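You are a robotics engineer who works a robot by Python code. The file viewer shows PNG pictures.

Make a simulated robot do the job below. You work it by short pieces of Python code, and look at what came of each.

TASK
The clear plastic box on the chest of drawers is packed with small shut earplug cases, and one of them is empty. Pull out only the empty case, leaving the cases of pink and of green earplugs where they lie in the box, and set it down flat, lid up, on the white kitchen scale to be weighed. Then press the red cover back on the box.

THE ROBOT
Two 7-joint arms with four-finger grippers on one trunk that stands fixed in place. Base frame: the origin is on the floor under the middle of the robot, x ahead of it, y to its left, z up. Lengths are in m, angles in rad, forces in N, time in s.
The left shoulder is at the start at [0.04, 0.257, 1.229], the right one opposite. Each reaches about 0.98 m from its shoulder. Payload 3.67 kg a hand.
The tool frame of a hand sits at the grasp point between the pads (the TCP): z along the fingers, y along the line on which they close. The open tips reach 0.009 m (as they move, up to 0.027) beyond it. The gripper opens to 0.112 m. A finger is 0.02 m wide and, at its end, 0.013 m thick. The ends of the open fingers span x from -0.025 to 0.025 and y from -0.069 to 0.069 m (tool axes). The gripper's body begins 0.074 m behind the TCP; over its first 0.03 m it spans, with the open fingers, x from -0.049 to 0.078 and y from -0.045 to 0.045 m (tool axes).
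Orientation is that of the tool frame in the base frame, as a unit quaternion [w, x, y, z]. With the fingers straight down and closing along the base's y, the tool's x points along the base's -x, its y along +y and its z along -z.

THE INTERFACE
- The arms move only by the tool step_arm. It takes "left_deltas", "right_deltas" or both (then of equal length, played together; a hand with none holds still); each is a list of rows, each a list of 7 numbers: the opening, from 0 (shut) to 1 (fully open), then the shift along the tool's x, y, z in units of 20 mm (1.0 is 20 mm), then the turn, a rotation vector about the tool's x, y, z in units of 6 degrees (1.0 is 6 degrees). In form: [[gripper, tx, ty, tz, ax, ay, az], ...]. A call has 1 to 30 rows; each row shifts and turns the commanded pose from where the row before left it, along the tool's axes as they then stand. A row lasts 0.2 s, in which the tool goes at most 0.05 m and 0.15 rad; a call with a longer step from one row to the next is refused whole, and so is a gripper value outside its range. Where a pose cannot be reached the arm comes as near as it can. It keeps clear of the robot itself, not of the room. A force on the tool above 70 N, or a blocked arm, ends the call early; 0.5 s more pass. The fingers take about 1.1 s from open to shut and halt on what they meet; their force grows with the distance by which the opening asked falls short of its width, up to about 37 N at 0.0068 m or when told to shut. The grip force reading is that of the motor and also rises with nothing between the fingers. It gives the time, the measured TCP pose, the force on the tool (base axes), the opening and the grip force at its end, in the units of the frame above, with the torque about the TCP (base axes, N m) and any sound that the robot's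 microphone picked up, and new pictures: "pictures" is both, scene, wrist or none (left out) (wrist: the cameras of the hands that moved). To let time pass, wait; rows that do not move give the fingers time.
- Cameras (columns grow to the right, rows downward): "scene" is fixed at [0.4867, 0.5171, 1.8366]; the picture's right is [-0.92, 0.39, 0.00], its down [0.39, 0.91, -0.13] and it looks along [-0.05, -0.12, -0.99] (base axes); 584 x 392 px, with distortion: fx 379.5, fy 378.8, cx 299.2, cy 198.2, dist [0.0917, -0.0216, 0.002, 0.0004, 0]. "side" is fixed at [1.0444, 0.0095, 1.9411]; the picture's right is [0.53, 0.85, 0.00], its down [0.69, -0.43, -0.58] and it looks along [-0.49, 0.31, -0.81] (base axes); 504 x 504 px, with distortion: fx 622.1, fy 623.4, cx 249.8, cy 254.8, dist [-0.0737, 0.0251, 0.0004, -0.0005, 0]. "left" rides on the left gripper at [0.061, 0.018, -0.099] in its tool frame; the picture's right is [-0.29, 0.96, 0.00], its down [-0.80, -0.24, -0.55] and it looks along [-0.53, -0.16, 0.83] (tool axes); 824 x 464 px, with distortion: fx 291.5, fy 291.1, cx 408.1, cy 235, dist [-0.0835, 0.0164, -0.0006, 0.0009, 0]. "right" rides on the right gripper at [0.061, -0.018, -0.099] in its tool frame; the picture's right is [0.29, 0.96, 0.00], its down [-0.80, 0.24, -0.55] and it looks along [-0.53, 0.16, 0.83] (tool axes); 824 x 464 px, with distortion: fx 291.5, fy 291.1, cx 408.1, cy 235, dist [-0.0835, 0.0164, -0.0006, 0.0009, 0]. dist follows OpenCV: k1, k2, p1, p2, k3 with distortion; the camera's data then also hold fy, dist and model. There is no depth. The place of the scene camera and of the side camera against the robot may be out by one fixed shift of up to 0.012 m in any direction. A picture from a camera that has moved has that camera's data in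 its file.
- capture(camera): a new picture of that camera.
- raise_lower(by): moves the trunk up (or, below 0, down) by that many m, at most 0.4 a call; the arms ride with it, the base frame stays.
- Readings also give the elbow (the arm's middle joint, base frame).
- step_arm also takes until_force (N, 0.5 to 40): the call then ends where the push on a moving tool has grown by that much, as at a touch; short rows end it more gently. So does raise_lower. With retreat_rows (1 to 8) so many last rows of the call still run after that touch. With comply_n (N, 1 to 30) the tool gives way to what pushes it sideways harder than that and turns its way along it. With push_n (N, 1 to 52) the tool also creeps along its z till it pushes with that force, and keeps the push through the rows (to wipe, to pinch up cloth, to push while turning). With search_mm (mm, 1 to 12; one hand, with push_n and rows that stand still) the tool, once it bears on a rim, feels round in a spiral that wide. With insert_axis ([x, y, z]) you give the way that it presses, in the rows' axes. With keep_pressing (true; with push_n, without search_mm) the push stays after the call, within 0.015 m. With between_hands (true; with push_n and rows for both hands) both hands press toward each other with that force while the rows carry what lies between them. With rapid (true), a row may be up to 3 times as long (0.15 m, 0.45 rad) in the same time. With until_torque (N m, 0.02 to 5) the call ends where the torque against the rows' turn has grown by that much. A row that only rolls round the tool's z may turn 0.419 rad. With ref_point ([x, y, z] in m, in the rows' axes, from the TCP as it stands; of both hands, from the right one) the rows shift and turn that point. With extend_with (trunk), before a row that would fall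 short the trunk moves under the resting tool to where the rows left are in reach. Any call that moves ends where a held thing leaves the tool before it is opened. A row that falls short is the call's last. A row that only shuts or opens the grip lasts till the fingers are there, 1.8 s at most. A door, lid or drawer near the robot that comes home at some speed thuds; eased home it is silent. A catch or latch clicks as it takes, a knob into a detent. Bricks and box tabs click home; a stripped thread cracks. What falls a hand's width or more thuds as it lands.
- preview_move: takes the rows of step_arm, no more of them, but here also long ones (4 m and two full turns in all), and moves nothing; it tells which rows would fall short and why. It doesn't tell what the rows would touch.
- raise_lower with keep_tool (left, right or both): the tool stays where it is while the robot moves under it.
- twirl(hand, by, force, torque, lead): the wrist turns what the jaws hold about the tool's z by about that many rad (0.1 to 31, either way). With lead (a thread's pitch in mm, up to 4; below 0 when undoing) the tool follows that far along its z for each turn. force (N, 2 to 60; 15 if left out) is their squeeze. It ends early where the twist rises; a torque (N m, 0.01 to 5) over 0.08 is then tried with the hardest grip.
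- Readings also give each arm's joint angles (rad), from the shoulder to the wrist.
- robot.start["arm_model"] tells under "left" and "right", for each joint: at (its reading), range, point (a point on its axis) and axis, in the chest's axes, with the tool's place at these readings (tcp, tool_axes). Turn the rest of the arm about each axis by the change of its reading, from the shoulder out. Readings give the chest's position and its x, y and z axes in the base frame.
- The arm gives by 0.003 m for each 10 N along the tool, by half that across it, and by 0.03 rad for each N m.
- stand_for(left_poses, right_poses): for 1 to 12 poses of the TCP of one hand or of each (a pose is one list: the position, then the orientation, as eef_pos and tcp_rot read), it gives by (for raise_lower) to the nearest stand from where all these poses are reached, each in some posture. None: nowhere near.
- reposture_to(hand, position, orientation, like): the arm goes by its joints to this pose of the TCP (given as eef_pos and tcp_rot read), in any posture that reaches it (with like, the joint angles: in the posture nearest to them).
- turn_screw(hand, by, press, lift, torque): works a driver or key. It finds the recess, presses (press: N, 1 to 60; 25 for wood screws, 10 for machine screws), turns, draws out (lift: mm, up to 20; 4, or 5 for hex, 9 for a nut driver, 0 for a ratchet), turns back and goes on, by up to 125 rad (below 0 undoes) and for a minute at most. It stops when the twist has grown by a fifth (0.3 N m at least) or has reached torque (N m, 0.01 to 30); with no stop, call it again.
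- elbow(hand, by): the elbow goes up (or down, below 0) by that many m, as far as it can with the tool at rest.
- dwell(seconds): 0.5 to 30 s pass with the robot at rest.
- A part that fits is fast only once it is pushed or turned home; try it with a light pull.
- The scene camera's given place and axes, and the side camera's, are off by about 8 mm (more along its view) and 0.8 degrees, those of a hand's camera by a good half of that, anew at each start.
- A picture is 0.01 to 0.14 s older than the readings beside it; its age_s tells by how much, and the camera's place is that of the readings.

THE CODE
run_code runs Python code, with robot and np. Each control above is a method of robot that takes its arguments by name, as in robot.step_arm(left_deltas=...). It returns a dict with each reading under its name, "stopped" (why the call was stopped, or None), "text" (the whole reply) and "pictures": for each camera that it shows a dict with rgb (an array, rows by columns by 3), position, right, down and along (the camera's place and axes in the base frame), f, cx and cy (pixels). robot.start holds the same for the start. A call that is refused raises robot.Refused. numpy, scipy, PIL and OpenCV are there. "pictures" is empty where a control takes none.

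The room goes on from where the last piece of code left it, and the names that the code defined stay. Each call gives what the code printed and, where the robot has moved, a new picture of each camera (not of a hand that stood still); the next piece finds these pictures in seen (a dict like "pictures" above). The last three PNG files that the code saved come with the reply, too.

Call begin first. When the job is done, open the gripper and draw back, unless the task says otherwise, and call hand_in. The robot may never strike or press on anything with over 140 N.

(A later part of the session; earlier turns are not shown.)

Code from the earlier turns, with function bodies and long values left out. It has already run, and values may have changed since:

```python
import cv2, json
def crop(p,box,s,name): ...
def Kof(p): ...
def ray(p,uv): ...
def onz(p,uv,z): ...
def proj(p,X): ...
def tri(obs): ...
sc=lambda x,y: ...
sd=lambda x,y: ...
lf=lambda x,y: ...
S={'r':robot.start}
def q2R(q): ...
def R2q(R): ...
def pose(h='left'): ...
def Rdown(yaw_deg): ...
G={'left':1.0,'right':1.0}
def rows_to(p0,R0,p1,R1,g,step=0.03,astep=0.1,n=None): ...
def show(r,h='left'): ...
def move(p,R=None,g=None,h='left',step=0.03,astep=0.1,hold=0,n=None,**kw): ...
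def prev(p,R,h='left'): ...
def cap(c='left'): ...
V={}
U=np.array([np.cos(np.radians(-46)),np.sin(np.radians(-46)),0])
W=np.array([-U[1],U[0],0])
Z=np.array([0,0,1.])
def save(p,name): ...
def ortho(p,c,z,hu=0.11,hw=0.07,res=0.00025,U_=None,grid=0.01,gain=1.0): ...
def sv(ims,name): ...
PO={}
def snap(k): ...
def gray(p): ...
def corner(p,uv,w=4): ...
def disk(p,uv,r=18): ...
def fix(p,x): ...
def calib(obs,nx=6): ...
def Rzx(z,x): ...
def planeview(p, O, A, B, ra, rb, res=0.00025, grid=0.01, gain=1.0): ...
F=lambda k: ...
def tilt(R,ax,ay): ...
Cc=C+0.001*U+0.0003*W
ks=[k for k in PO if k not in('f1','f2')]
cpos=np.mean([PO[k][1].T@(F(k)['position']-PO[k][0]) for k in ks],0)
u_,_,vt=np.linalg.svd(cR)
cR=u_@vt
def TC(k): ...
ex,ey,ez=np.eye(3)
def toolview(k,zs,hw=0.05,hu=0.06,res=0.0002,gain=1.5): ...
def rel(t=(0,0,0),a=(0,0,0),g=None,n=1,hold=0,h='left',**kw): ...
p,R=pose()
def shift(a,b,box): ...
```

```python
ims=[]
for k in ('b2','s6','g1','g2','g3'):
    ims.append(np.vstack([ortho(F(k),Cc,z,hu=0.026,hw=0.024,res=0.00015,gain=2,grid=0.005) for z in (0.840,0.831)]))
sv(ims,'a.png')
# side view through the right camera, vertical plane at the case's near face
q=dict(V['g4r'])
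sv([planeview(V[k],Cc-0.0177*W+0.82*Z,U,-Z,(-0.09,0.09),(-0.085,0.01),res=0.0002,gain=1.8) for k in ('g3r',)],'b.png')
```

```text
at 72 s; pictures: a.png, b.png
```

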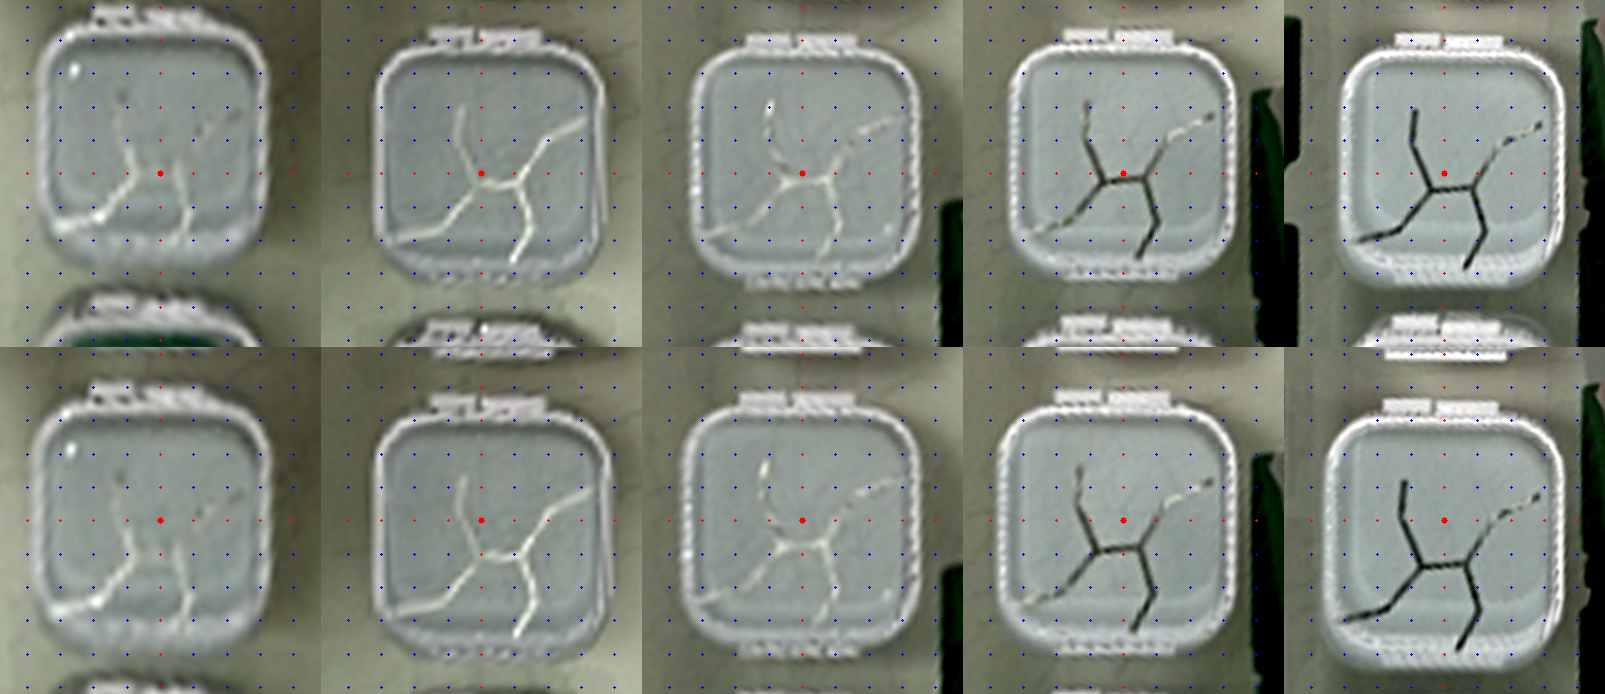

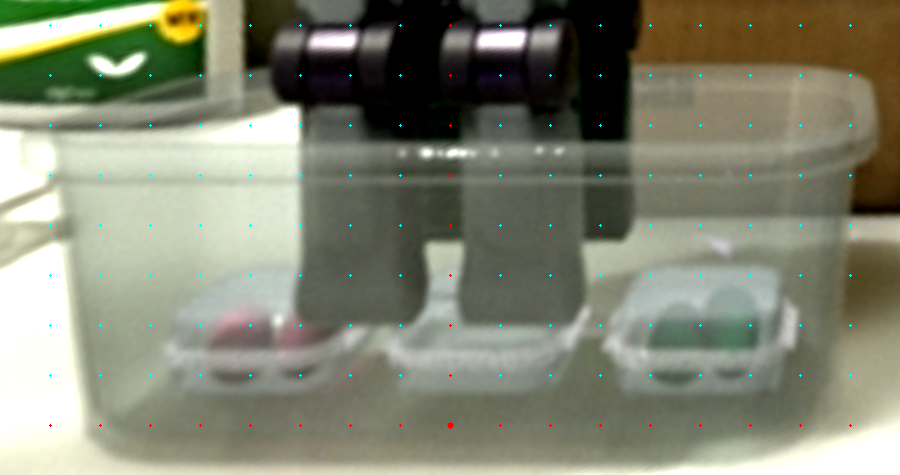

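```python
rel((0,0,-0.002),hold=1)
rel(g=0.0363/0.112,hold=2)
r=rel((0,0,0.012),n=12,until_force=2.0)
snap('g5'); p,R=pose()
sv(toolview('g5',[0.0267,p[2]-0.877],hw=0.06),'a.png')
V['g5r']=cap('right')
sv([planeview(V[k],Cc-0.0177*W+0.82*Z,U,-Z,(-0.09,0.09),(-0.085,0.01),res=0.0002,gain=1.8) for k in ('g5r',)],'b.png')
print('green',shift(V['g4r'],V['g5r'],(425,172,470,210)),'rim R',shift(V['g4r'],V['g5r'],(470,125,512,170)))
```

```text
t 73.1 pos [0.7276 0.4115 0.8707] z [-0.0008 -0.0018 -1.    ] yaw -46.77 F [-0.9, -0.6, -0.7] T [-0.01, 0.0, 0.02] open 0.0396 gf 0.1 stopped None
  > left joints allow a turn about the tool's z of: [2.269, -3.665]
t 74.8 pos [0.7277 0.411  0.8705] z [-0.0037  0.0016 -1.    ] yaw -46.77 F [-0.5, 0.3, 0.2] T [0.03, 0.02, 0.02] open 0.0363 gf 0.0 stopped None
  > left joints allow a turn about the tool's z of: [2.269, -3.665]
t 77.5 pos [0.7264 0.4117 0.8595] z [-0.0037  0.0016 -1.    ] yaw -46.77 F [0.1, 0.6, -0.3] T [0.0, 0.0, 0.03] open 0.0363 gf 0.1 stopped None
  > left joints allow a turn about the tool's z of: [2.269, -3.665]
green (array([-0.9067, -0.1347], dtype=float32), 0.966) rim R (array([-0.7749, -0.2787], dtype=float32), 0.984)
at 78 s; pictures: scene, left, side, a.png, b.png
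```

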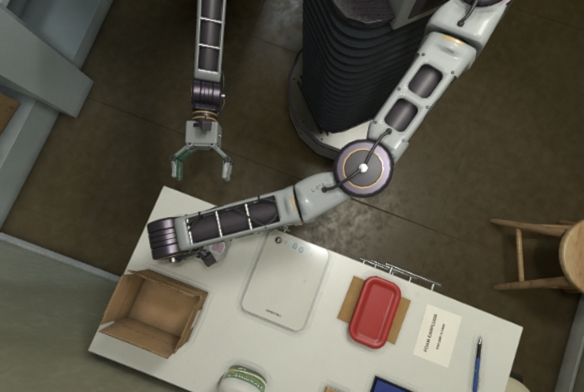

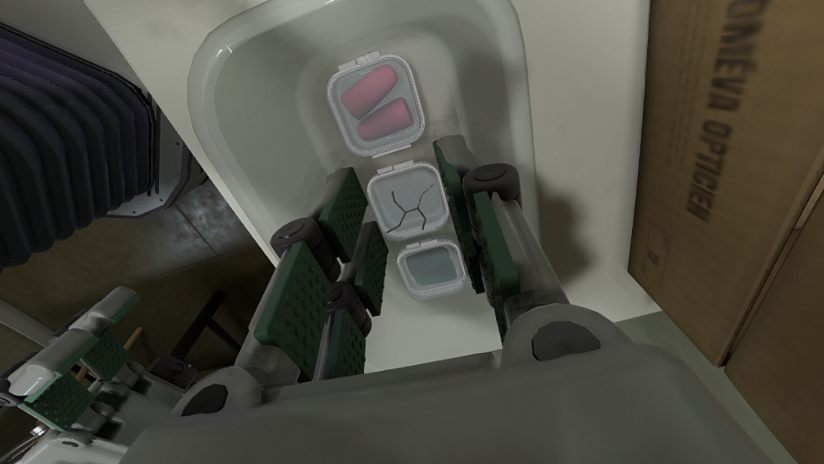

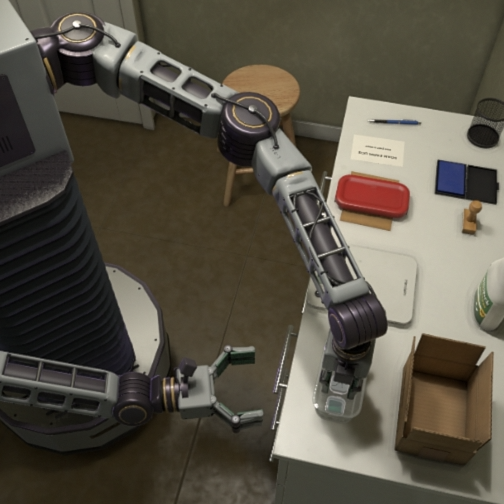

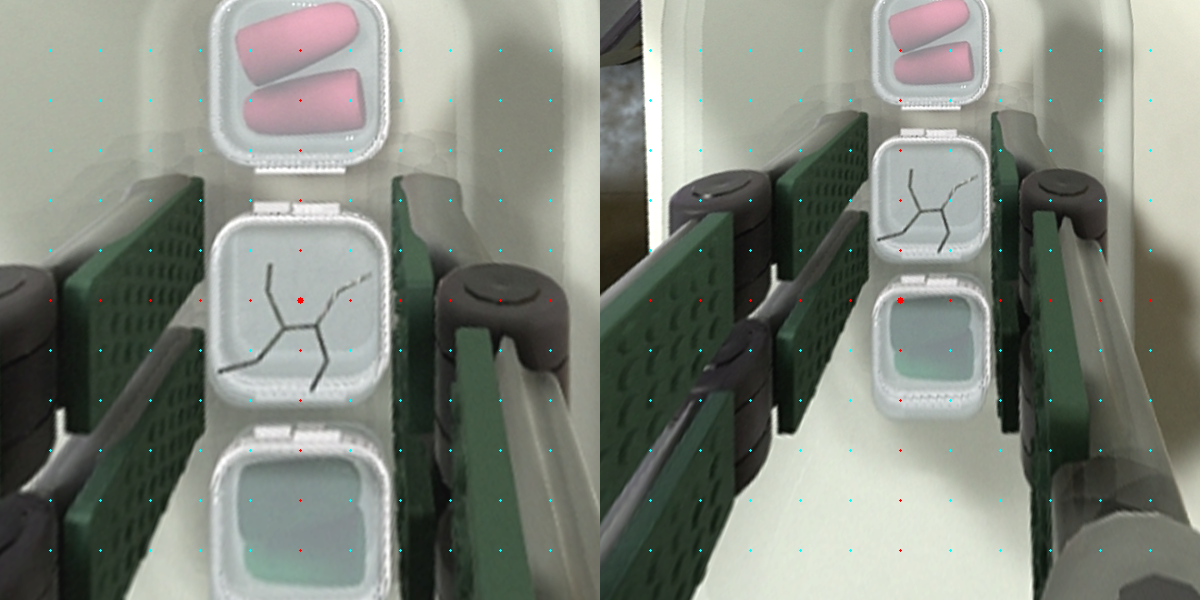

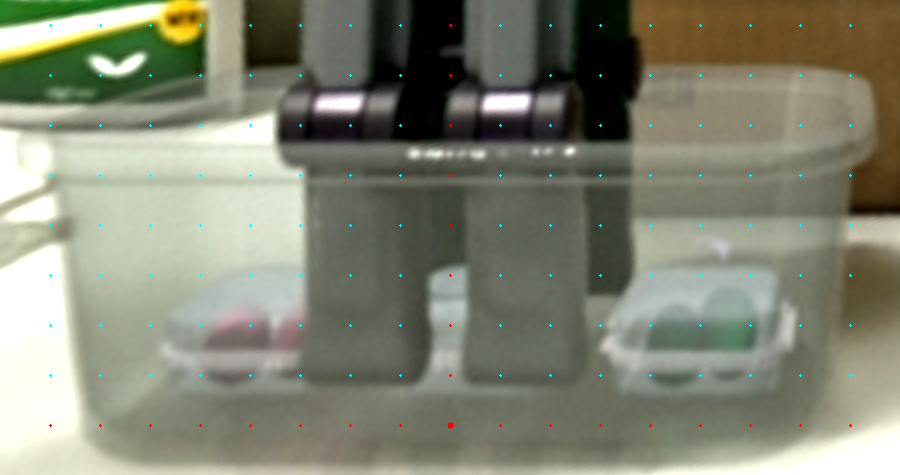

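```python
r=rel((0,0,0.002),n=4,until_force=2.0)
r=robot.dwell(seconds=1.0); print(r.get('left_mean force'),r['left_opening'],r['left_grip_force'])
r=rel(g=0.0325/0.112,hold=3)
print(r.get('left_mean force'))
snap('g6'); p,R=pose()
sv(toolview('g6',[0.0267,p[2]-0.877],hw=0.06),'a.png')
V['g6r']=cap('right')
sv([planeview(V[k],Cc-0.0177*W+0.82*Z,U,-Z,(-0.09,0.09),(-0.085,0.01),res=0.0002,gain=1.8) for k in ('g6r',)],'b.png')
print('green',shift(V['g5r'],V['g6r'],(425,172,470,210)),'rim R',shift(V['g5r'],V['g6r'],(470,125,512,170)))
```

```text
t 78.5 pos [0.7261 0.4122 0.8594] z [-0.0037  0.0016 -1.    ] yaw -46.77 F [-0.2, 0.3, 0.1] T [0.0, -0.01, 0.02] open 0.0363 gf 0.1 stopped None
  > left joints allow a turn about the tool's z of: [2.269, -3.665]
[-0.1, 0.13, 0.07] 0.0363 0.1
t 80.7 pos [0.7267 0.4127 0.8577] z [-0.0045 -0.0002 -1.    ] yaw -46.77 F [0.2, 0.8, -0.3] T [0.0, -0.04, -0.01] open 0.035 gf 14.2 stopped None
  > left joints allow a turn about the tool's z of: [2.269, -3.665]
[-0.11, 0.07, 0.65]
green (array([0.073 , 0.1441], dtype=float32), 0.965) rim R (array([ 0.0657, -0.0643], dtype=float32), 0.998)
at 81 s; pictures: scene, side, a.png, b.png
```

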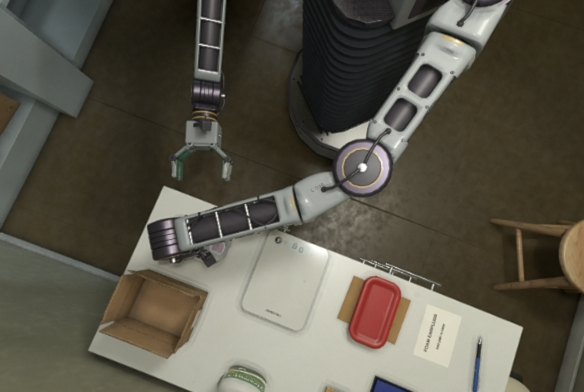

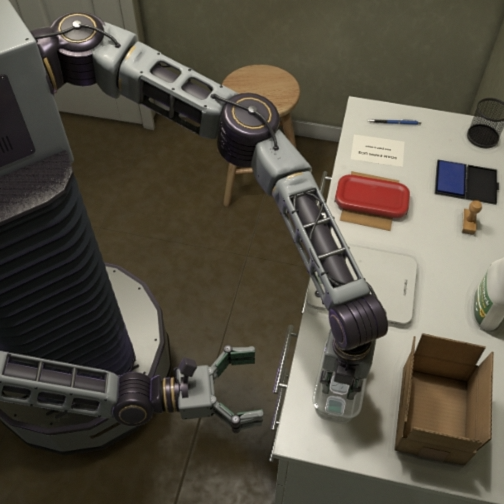

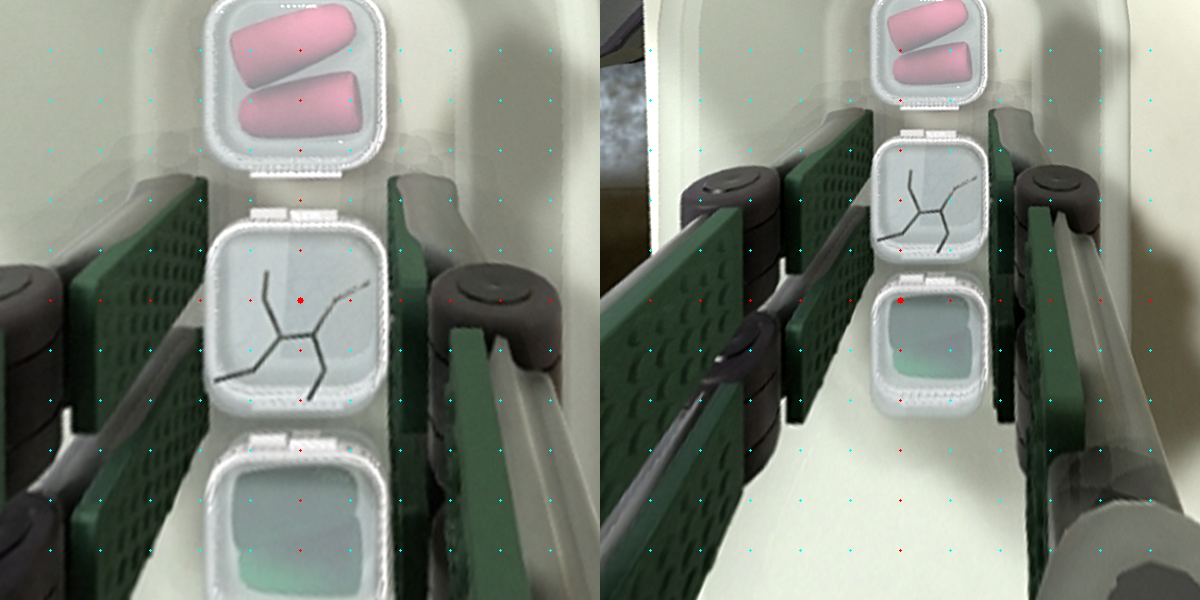

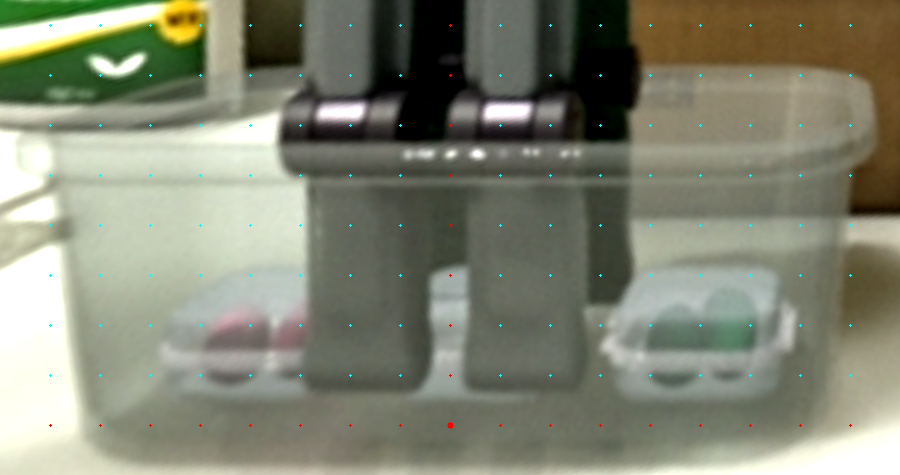

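```python
r=rel((0,0,-0.012),n=8,hold=2)
snap('g7'); V['g7r']=cap('right')
sv([planeview(V[k],Cc-0.0177*W+0.82*Z,U,-Z,(-0.09,0.09),(-0.085,0.01),res=0.0002,gain=1.8) for k in ('g7r',)],'b.png')
print('green',shift(V['g6r'],V['g7r'],(425,172,470,210)),'rim R',shift(V['g6r'],V['g7r'],(470,125,512,170)))
```

```text
t 82.8 pos [0.7268 0.4116 0.8703] z [-0.0045 -0.0002 -1.    ] yaw -46.77 F [0.1, 0.3, 0.0] T [-0.02, 0.06, -0.04] open 0.035 gf 14.5 stopped None
  > left joints allow a turn about the tool's z of: [2.269, -3.665]
green (array([-0.0629, -0.1169], dtype=float32), 0.973) rim R (array([-0.0083, -0.0174], dtype=float32), 0.999)
at 83 s; pictures: scene, left, side, b.png
```

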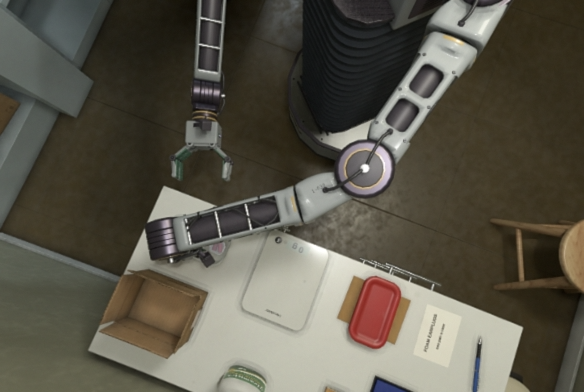

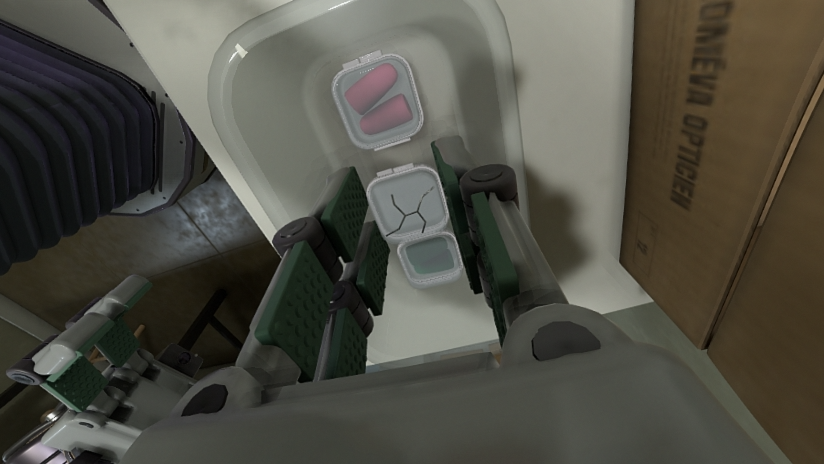

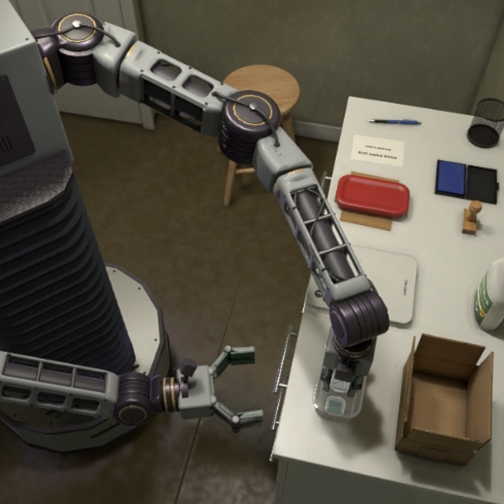

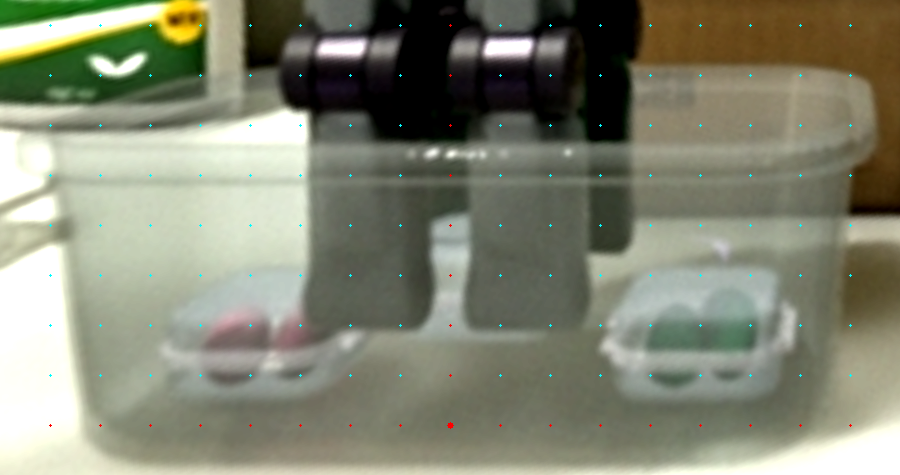

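```python
r=rel((0,0,-0.09),n=12,hold=1)
snap('g8')
SC=np.array([0.563,0.595,0])
sv([ortho(F(k),SC,0.8393,hu=0.11,hw=0.13,res=0.0004,gain=1.5,grid=0.02) for k in ('s5','t1','s7')],'a.png')
```

```text
t 85.8 pos [0.7256 0.4116 0.9593] z [-0.0045 -0.0002 -1.    ] yaw -46.77 F [-0.6, -0.2, -0.3] T [0.0, -0.03, -0.02] open 0.035 gf 14.3 stopped None
  > left joints allow a turn about the tool's z of: [2.269, -3.491]
at 86 s; pictures: scene, right, left, side, a.png
```

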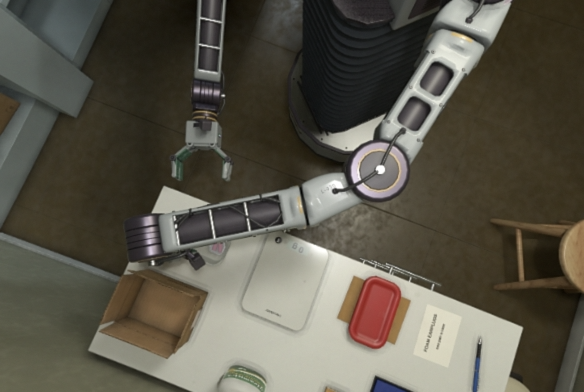

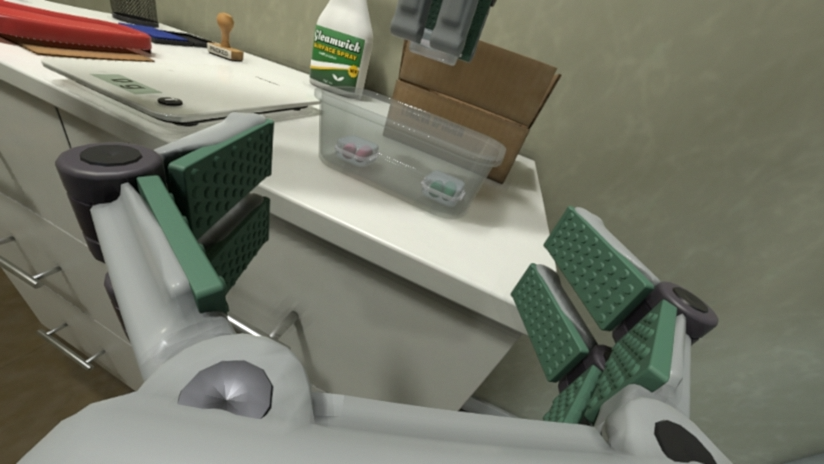

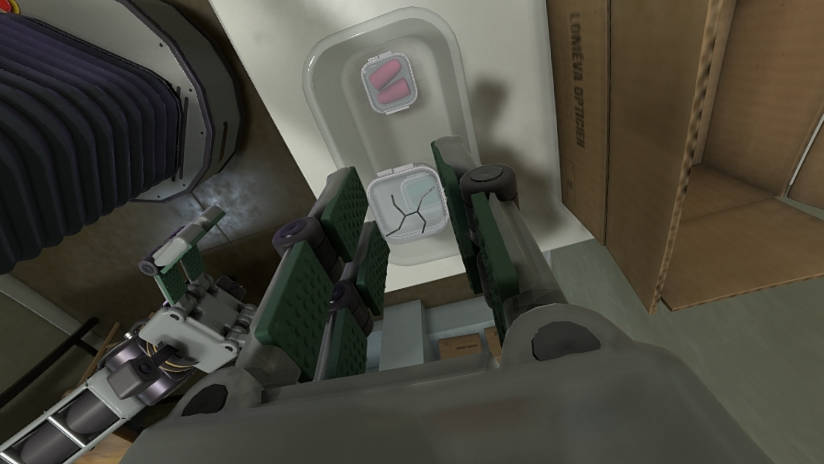

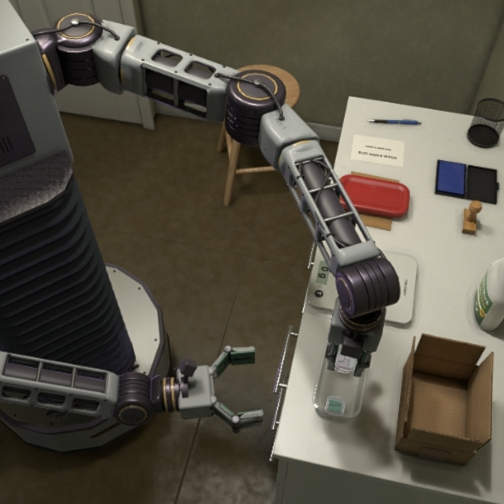

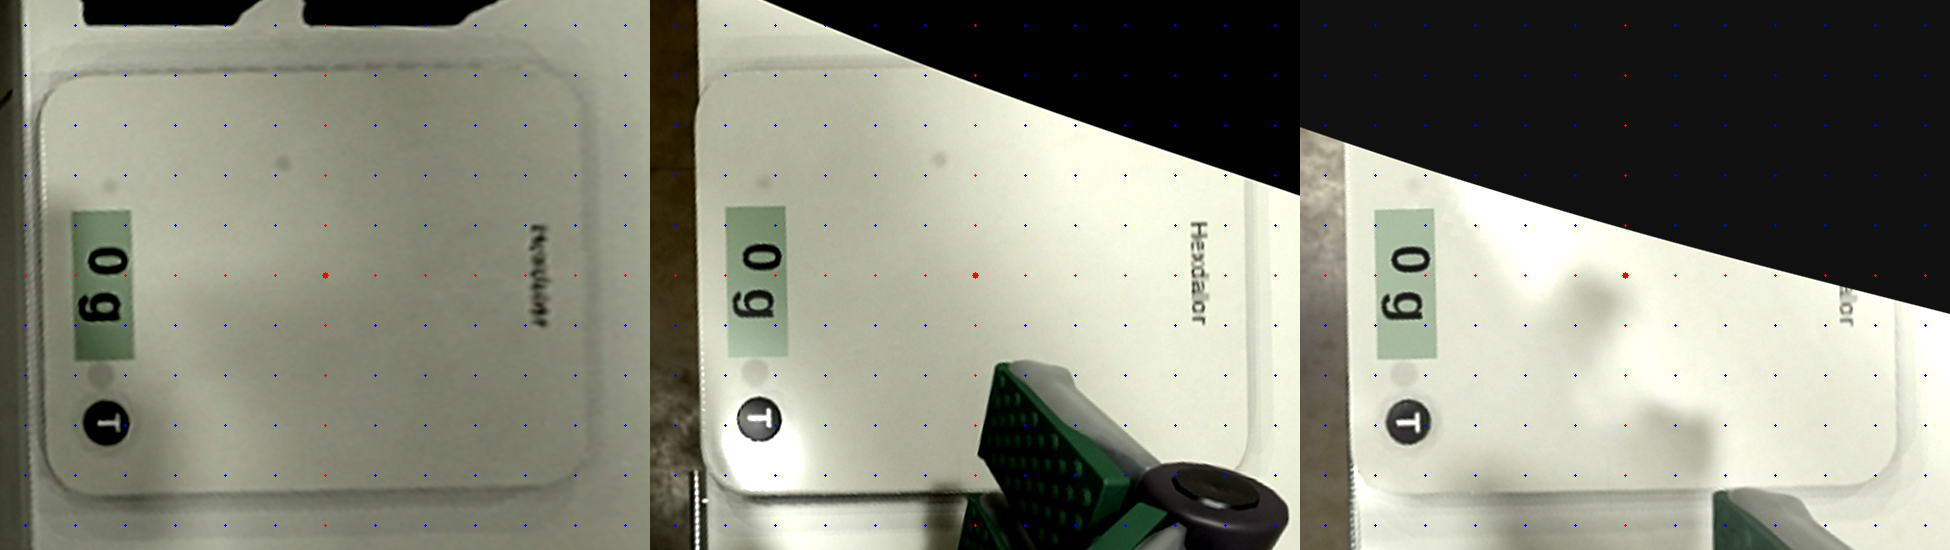

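```python
move(SC+0.96*Z,Rdown(-46.5),step=0.02)
move(SC+0.885*Z,Rdown(-46.5),step=0.012,hold=1)
r=rel((0,0,0.016),n=16,until_force=1.5)
r=robot.dwell(seconds=1.0); print(r.get('left_mean force'),r['left_opening'],r['left_grip_force'])
snap('p1'); V['p1r']=cap('right')
crop(V['p1r'],(60,0,300,130),5,'a.png')
```

```text
t 88.8 pos [0.5641 0.5941 0.9586] z [ 0.0029 -0.0034 -1.    ] yaw -46.26 F [0.5, -0.2, -1.2] T [-0.01, -0.03, 0.05] open 0.035 gf 14.4 stopped None
  > left joints allow a turn about the tool's z of: [2.269, -3.665]
t 90.6 pos [0.5631 0.5957 0.8852] z [ 0.0024  0.0055 -1.    ] yaw -46.77 F [0.9, -0.9, 0.1] T [-0.01, 0.0, 0.02] open 0.035 gf 14.4 stopped None
  > left joints allow a turn about the tool's z of: [2.269, -3.665]
t 94.2 pos [0.5628 0.5944 0.8718] z [ 0.0024  0.0055 -1.    ] yaw -46.77 F [0.3, -0.3, 0.4] T [-0.03, 0.0, -0.03] open 0.035 gf 14.3 stopped stopped in row 16 (left hand): the force on the tool changed by as much as was asked; the commanded pose now lies on the row's line, as far along as the tool got
  > left joints allow a turn about the tool's z of: [2.094, -3.665]
  > stopped in row 16 (left hand): the force on the tool changed by as much as was asked; the commanded pose now lies on the row's line, as far along as the tool got
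[-0.23, -0.28, 0.29] 0.035 14.4
at 95 s; pictures: scene, right, left, side, a.png
```

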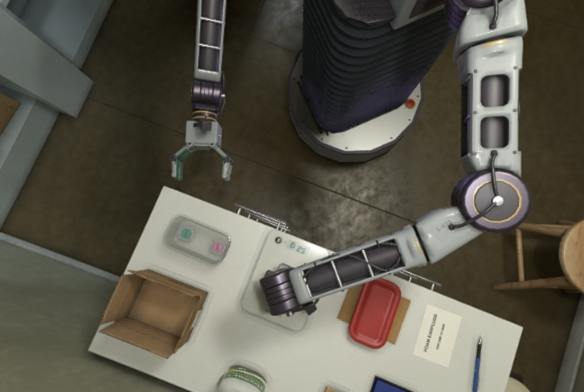

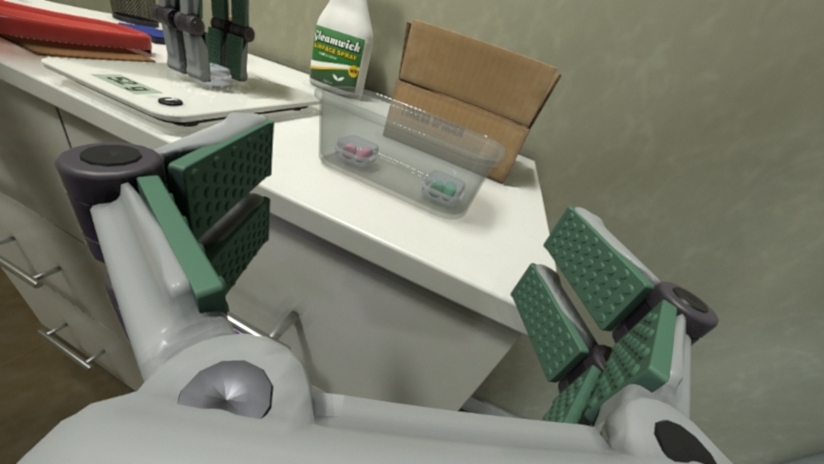

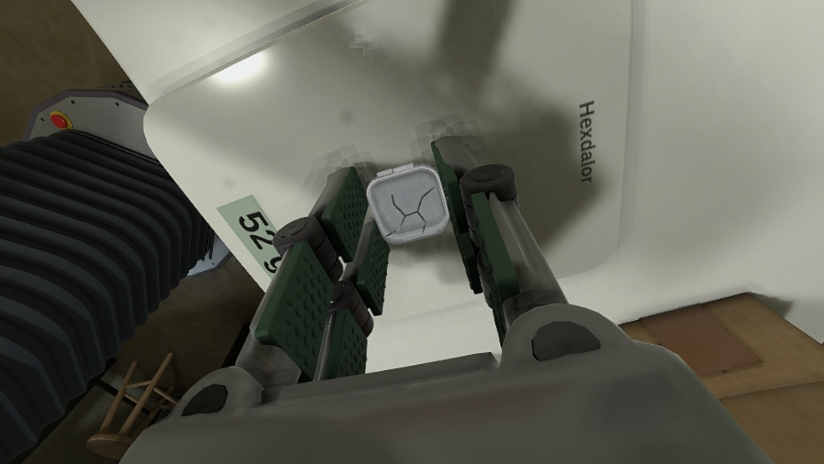

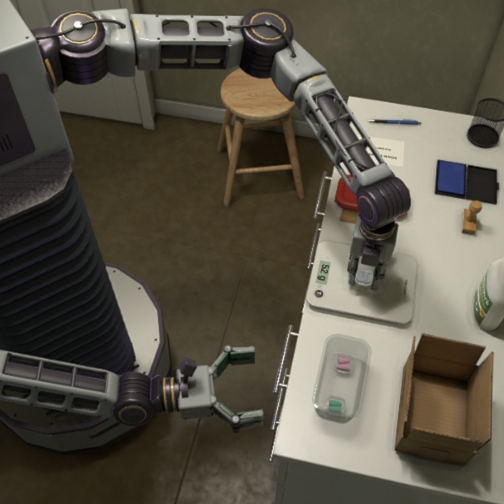

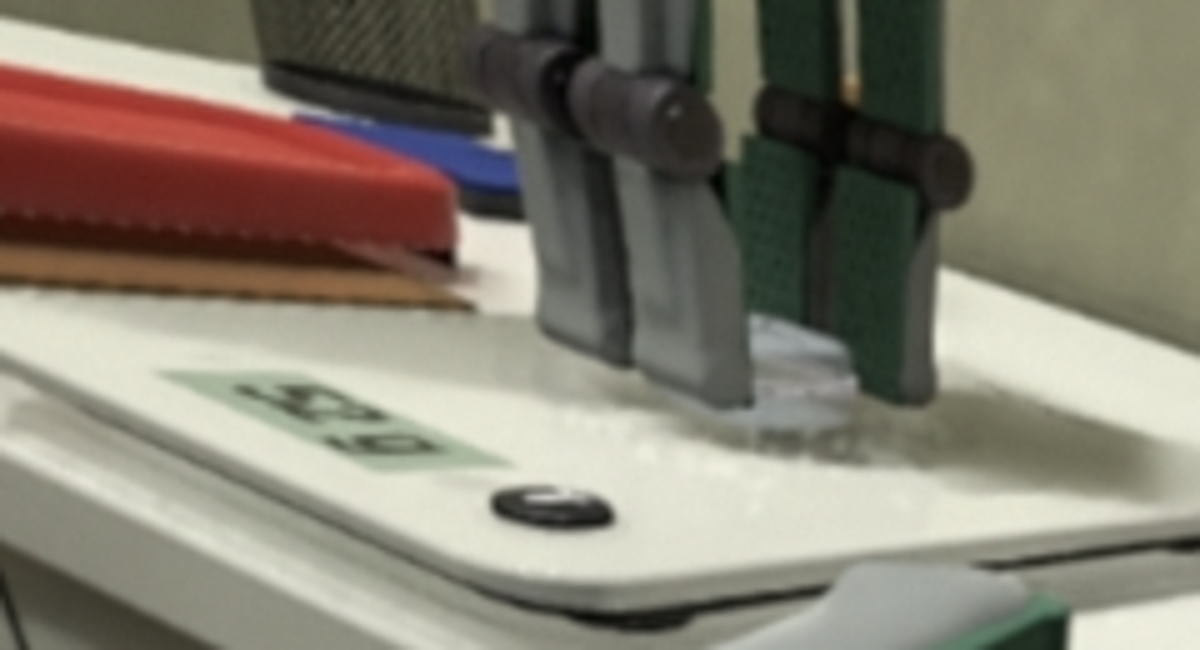

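```python
rel(g=0.40,hold=1)
rel(g=0.55,hold=1)
rel((0,0,-0.08),n=8,hold=2)
snap('p2'); V['p2r']=cap('right')
crop(V['p2r'],(60,0,300,130),5,'a.png')
```

```text
t 96.0 pos [0.5627 0.5949 0.8716] z [ 0.0024  0.0055 -1.    ] yaw -46.77 F [-0.1, 0.1, -0.4] T [0.01, 0.02, -0.01] open 0.0446 gf 0.1 stopped None
  > left joints allow a turn about the tool's z of: [2.094, -3.665]
t 96.8 pos [0.5632 0.595  0.8715] z [ 0.0016  0.0037 -1.    ] yaw -46.77 F [0.0, -0.4, -0.3] T [0.03, -0.03, 0.01] open 0.0622 gf 0.0 stopped None
  > left joints allow a turn about the tool's z of: [2.094, -3.665]
t 99.1 pos [0.5635 0.5962 0.9515] z [-0.0002  0.0045 -1.    ] yaw -46.77 F [-0.5, -0.2, -0.1] T [0.01, 0.01, 0.04] open 0.0622 gf 0.3 stopped None
  > left joints allow a turn about the tool's z of: [2.269, -3.665]
at 99 s; pictures: scene, right, left, side, a.png
```

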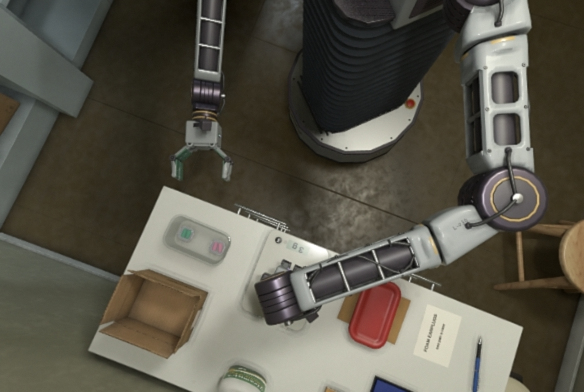

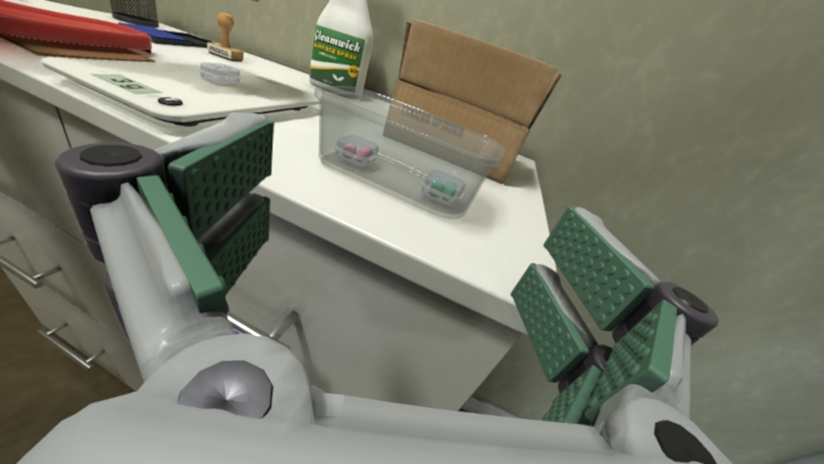

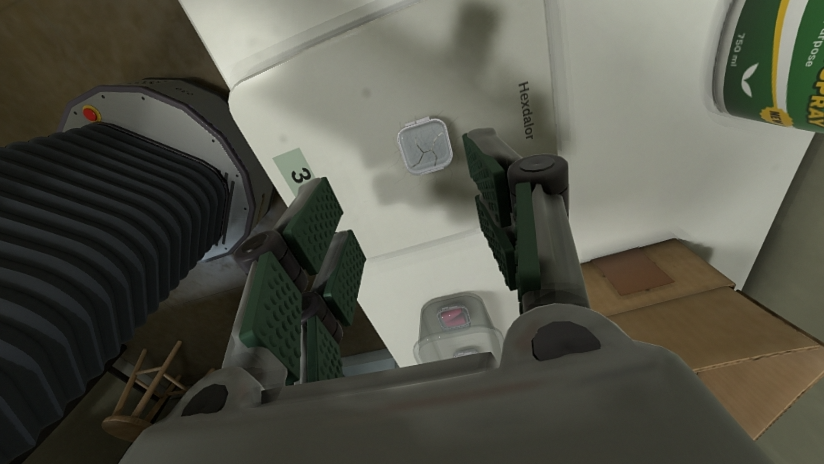

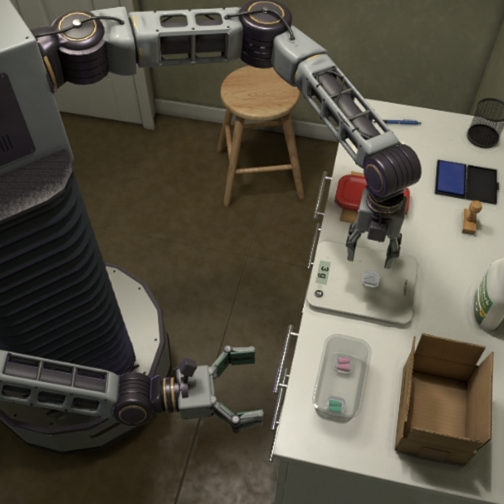

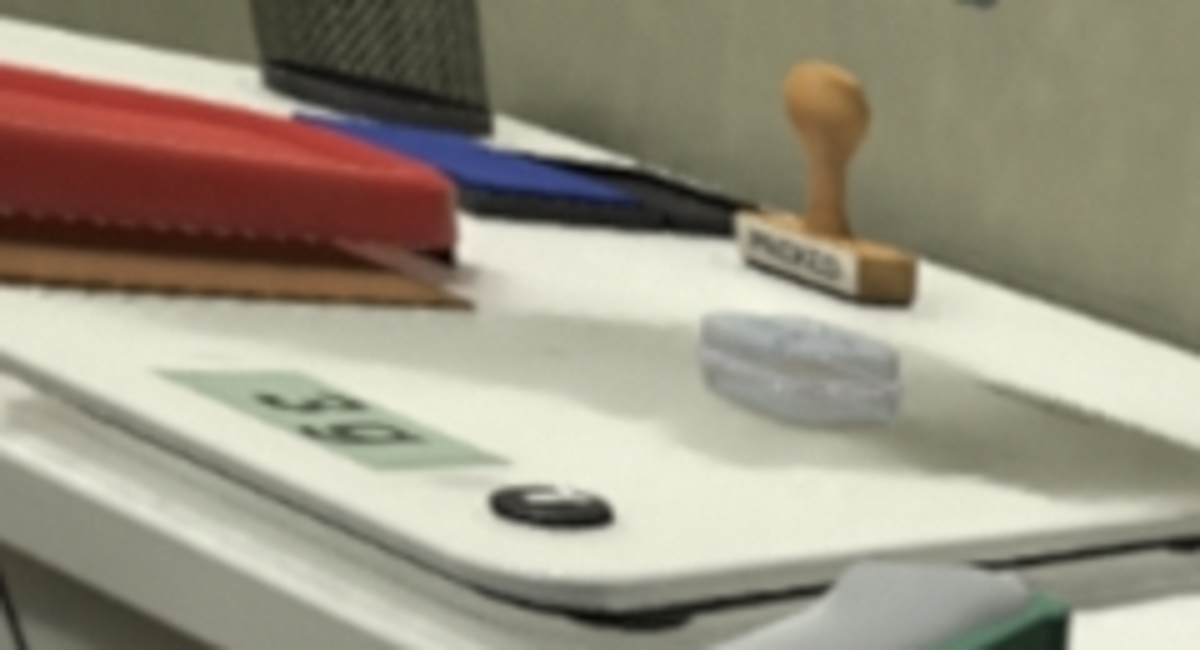

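```python
L=np.array([0.386,0.752,0])
move(L+0.05*U+0.98*Z,Rdown(-46),g=1.0)
R=tilt(Rdown(-46),0,40)
p=L+0.83*Z-0.13*R[:,2]; print(p); prev(p,R)
move(p,R,hold=2); snap('l3')
move(L+0.97*Z,Rdown(-20),astep=0.12)
move(L+0.93*Z,Rdown(44),hold=2,astep=0.12); snap('l4')
R=tilt(Rdown(44),0,-40)
p=L+0.83*Z-0.16*R[:,2]; print(p); prev(p,R)
save(V['l3'],'a.png')
```

```text
t 101.1 pos [0.4205 0.7143 0.9799] z [ 0.0018 -0.0008 -1.    ] yaw -46.05 F [0.2, 0.1, 0.0] T [-0.01, -0.01, 0.02] open 0.1118 gf 0.0 stopped None
  > left joints allow a turn about the tool's z of: [1.92, -3.84]
[0.444  0.6919 0.9296]
every row is in reach
t 103.2 pos [0.4442 0.6928 0.93  ] z [-0.4493  0.4587 -0.7667] yaw -45.68 F [-0.1, 0.1, -0.5] T [0.01, 0.02, -0.01] open 0.1118 gf 0.1 stopped None
  > left joints allow a turn about the tool's z of: [2.269, -3.665]
t 105.1 pos [0.3856 0.7512 0.9704] z [-0.0013  0.0043 -1.    ] yaw -19.92 F [0.6, 0.3, 0.7] T [0.01, -0.01, 0.03] open 0.1118 gf 0.0 stopped None
  > left joints allow a turn about the tool's z of: [2.269, -3.491]
t 107.7 pos [0.3856 0.7527 0.9307] z [-0.0041 -0.0059 -1.    ] yaw 43.79 F [-0.1, 0.7, 0.1] T [-0.02, 0.0, -0.04] open 0.1118 gf 0.1 stopped None
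  > left joints allow a turn about the tool's z of: [3.316, -2.443]
[0.312  0.6806 0.9526]
every row is in reach
at 108 s; pictures: scene, right, left, side, a.png
```

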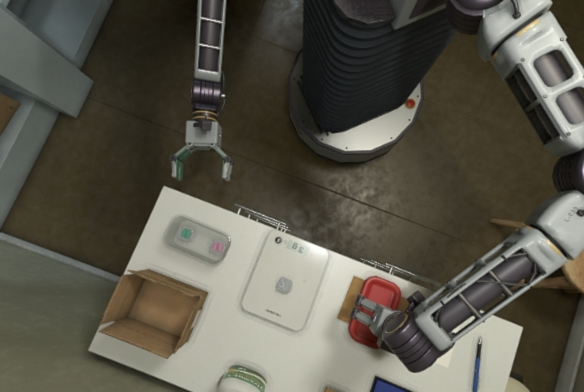

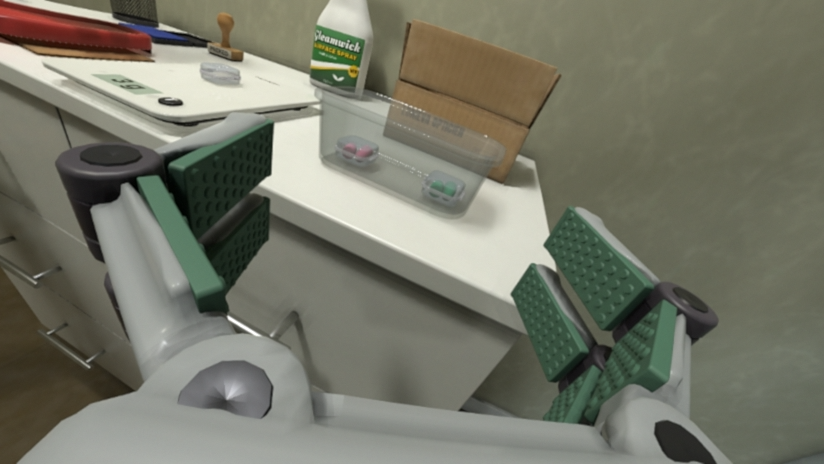

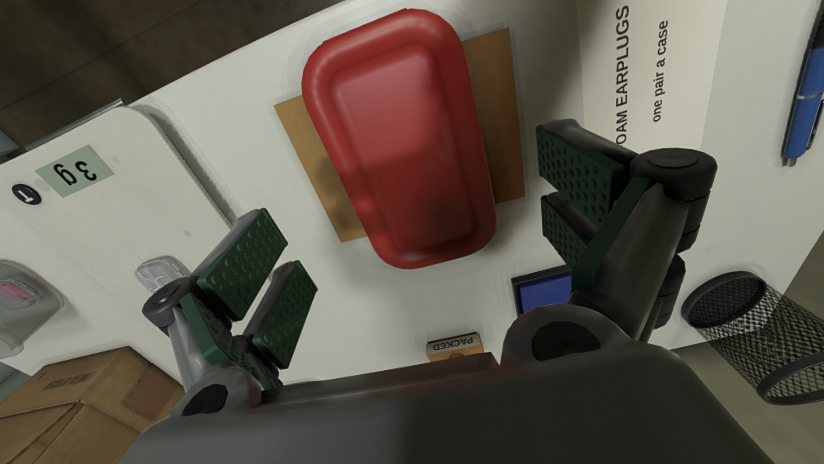

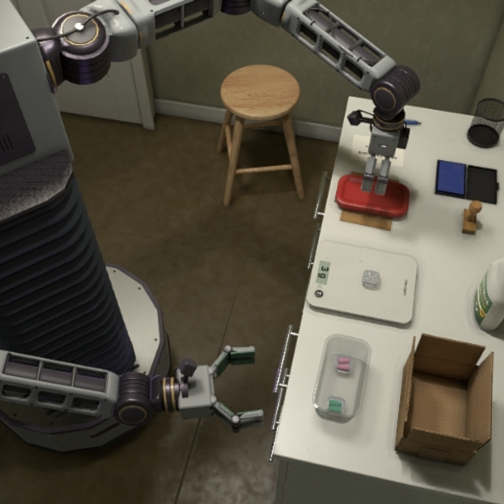

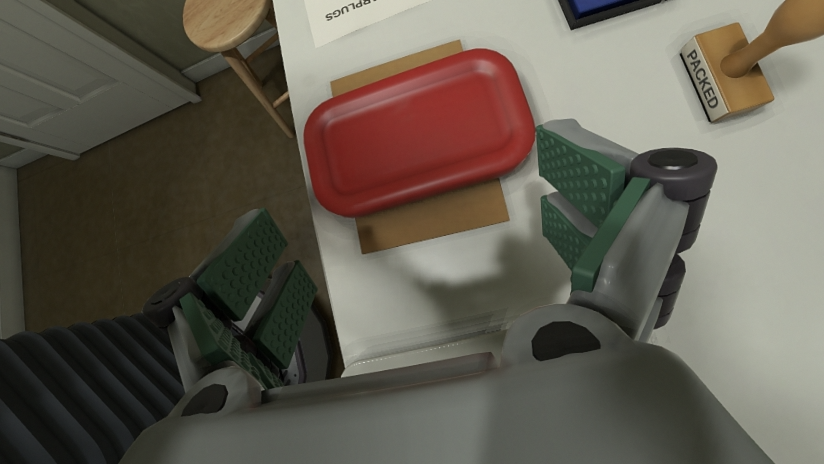

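```python
R=tilt(Rdown(44),0,-40)
p=L+0.83*Z-0.13*R[:,2]-0.03*W
move(p+0.02*Z,R); move(p-0.03*Z,R,hold=2); snap('l5')
sv([ortho(F(k),L,0.843,hu=0.10,hw=0.06,res=0.00025,U_=W,gain=1.5) for k in ('l1','l2','l3','l4')],'a.png')
crop(V['s2'],(0,0,260,260),4,'b.png')
crop(V['l5'],(260,60,560,260),4,'c.png')
```

```text
t 109.8 pos [0.3059 0.672  0.9492] z [ 0.4673  0.4515 -0.7601] yaw 43.96 F [-0.4, -0.5, 0.1] T [0.0, 0.01, 0.02] open 0.1118 gf 0.1 stopped None
  > left joints allow a turn about the tool's z of: [6.109, -2.269]
t 111.0 pos [0.3026 0.6738 0.8982] z [ 0.4638  0.4426 -0.7674] yaw 43.89 F [0.4, 0.1, -0.7] T [0.03, -0.01, 0.0] open 0.1118 gf 0.0 stopped None
  > left joints allow a turn about the tool's z of: [6.283, -2.269]
at 111 s; pictures: scene, right, left, side, a.png, b.png, c.png
```

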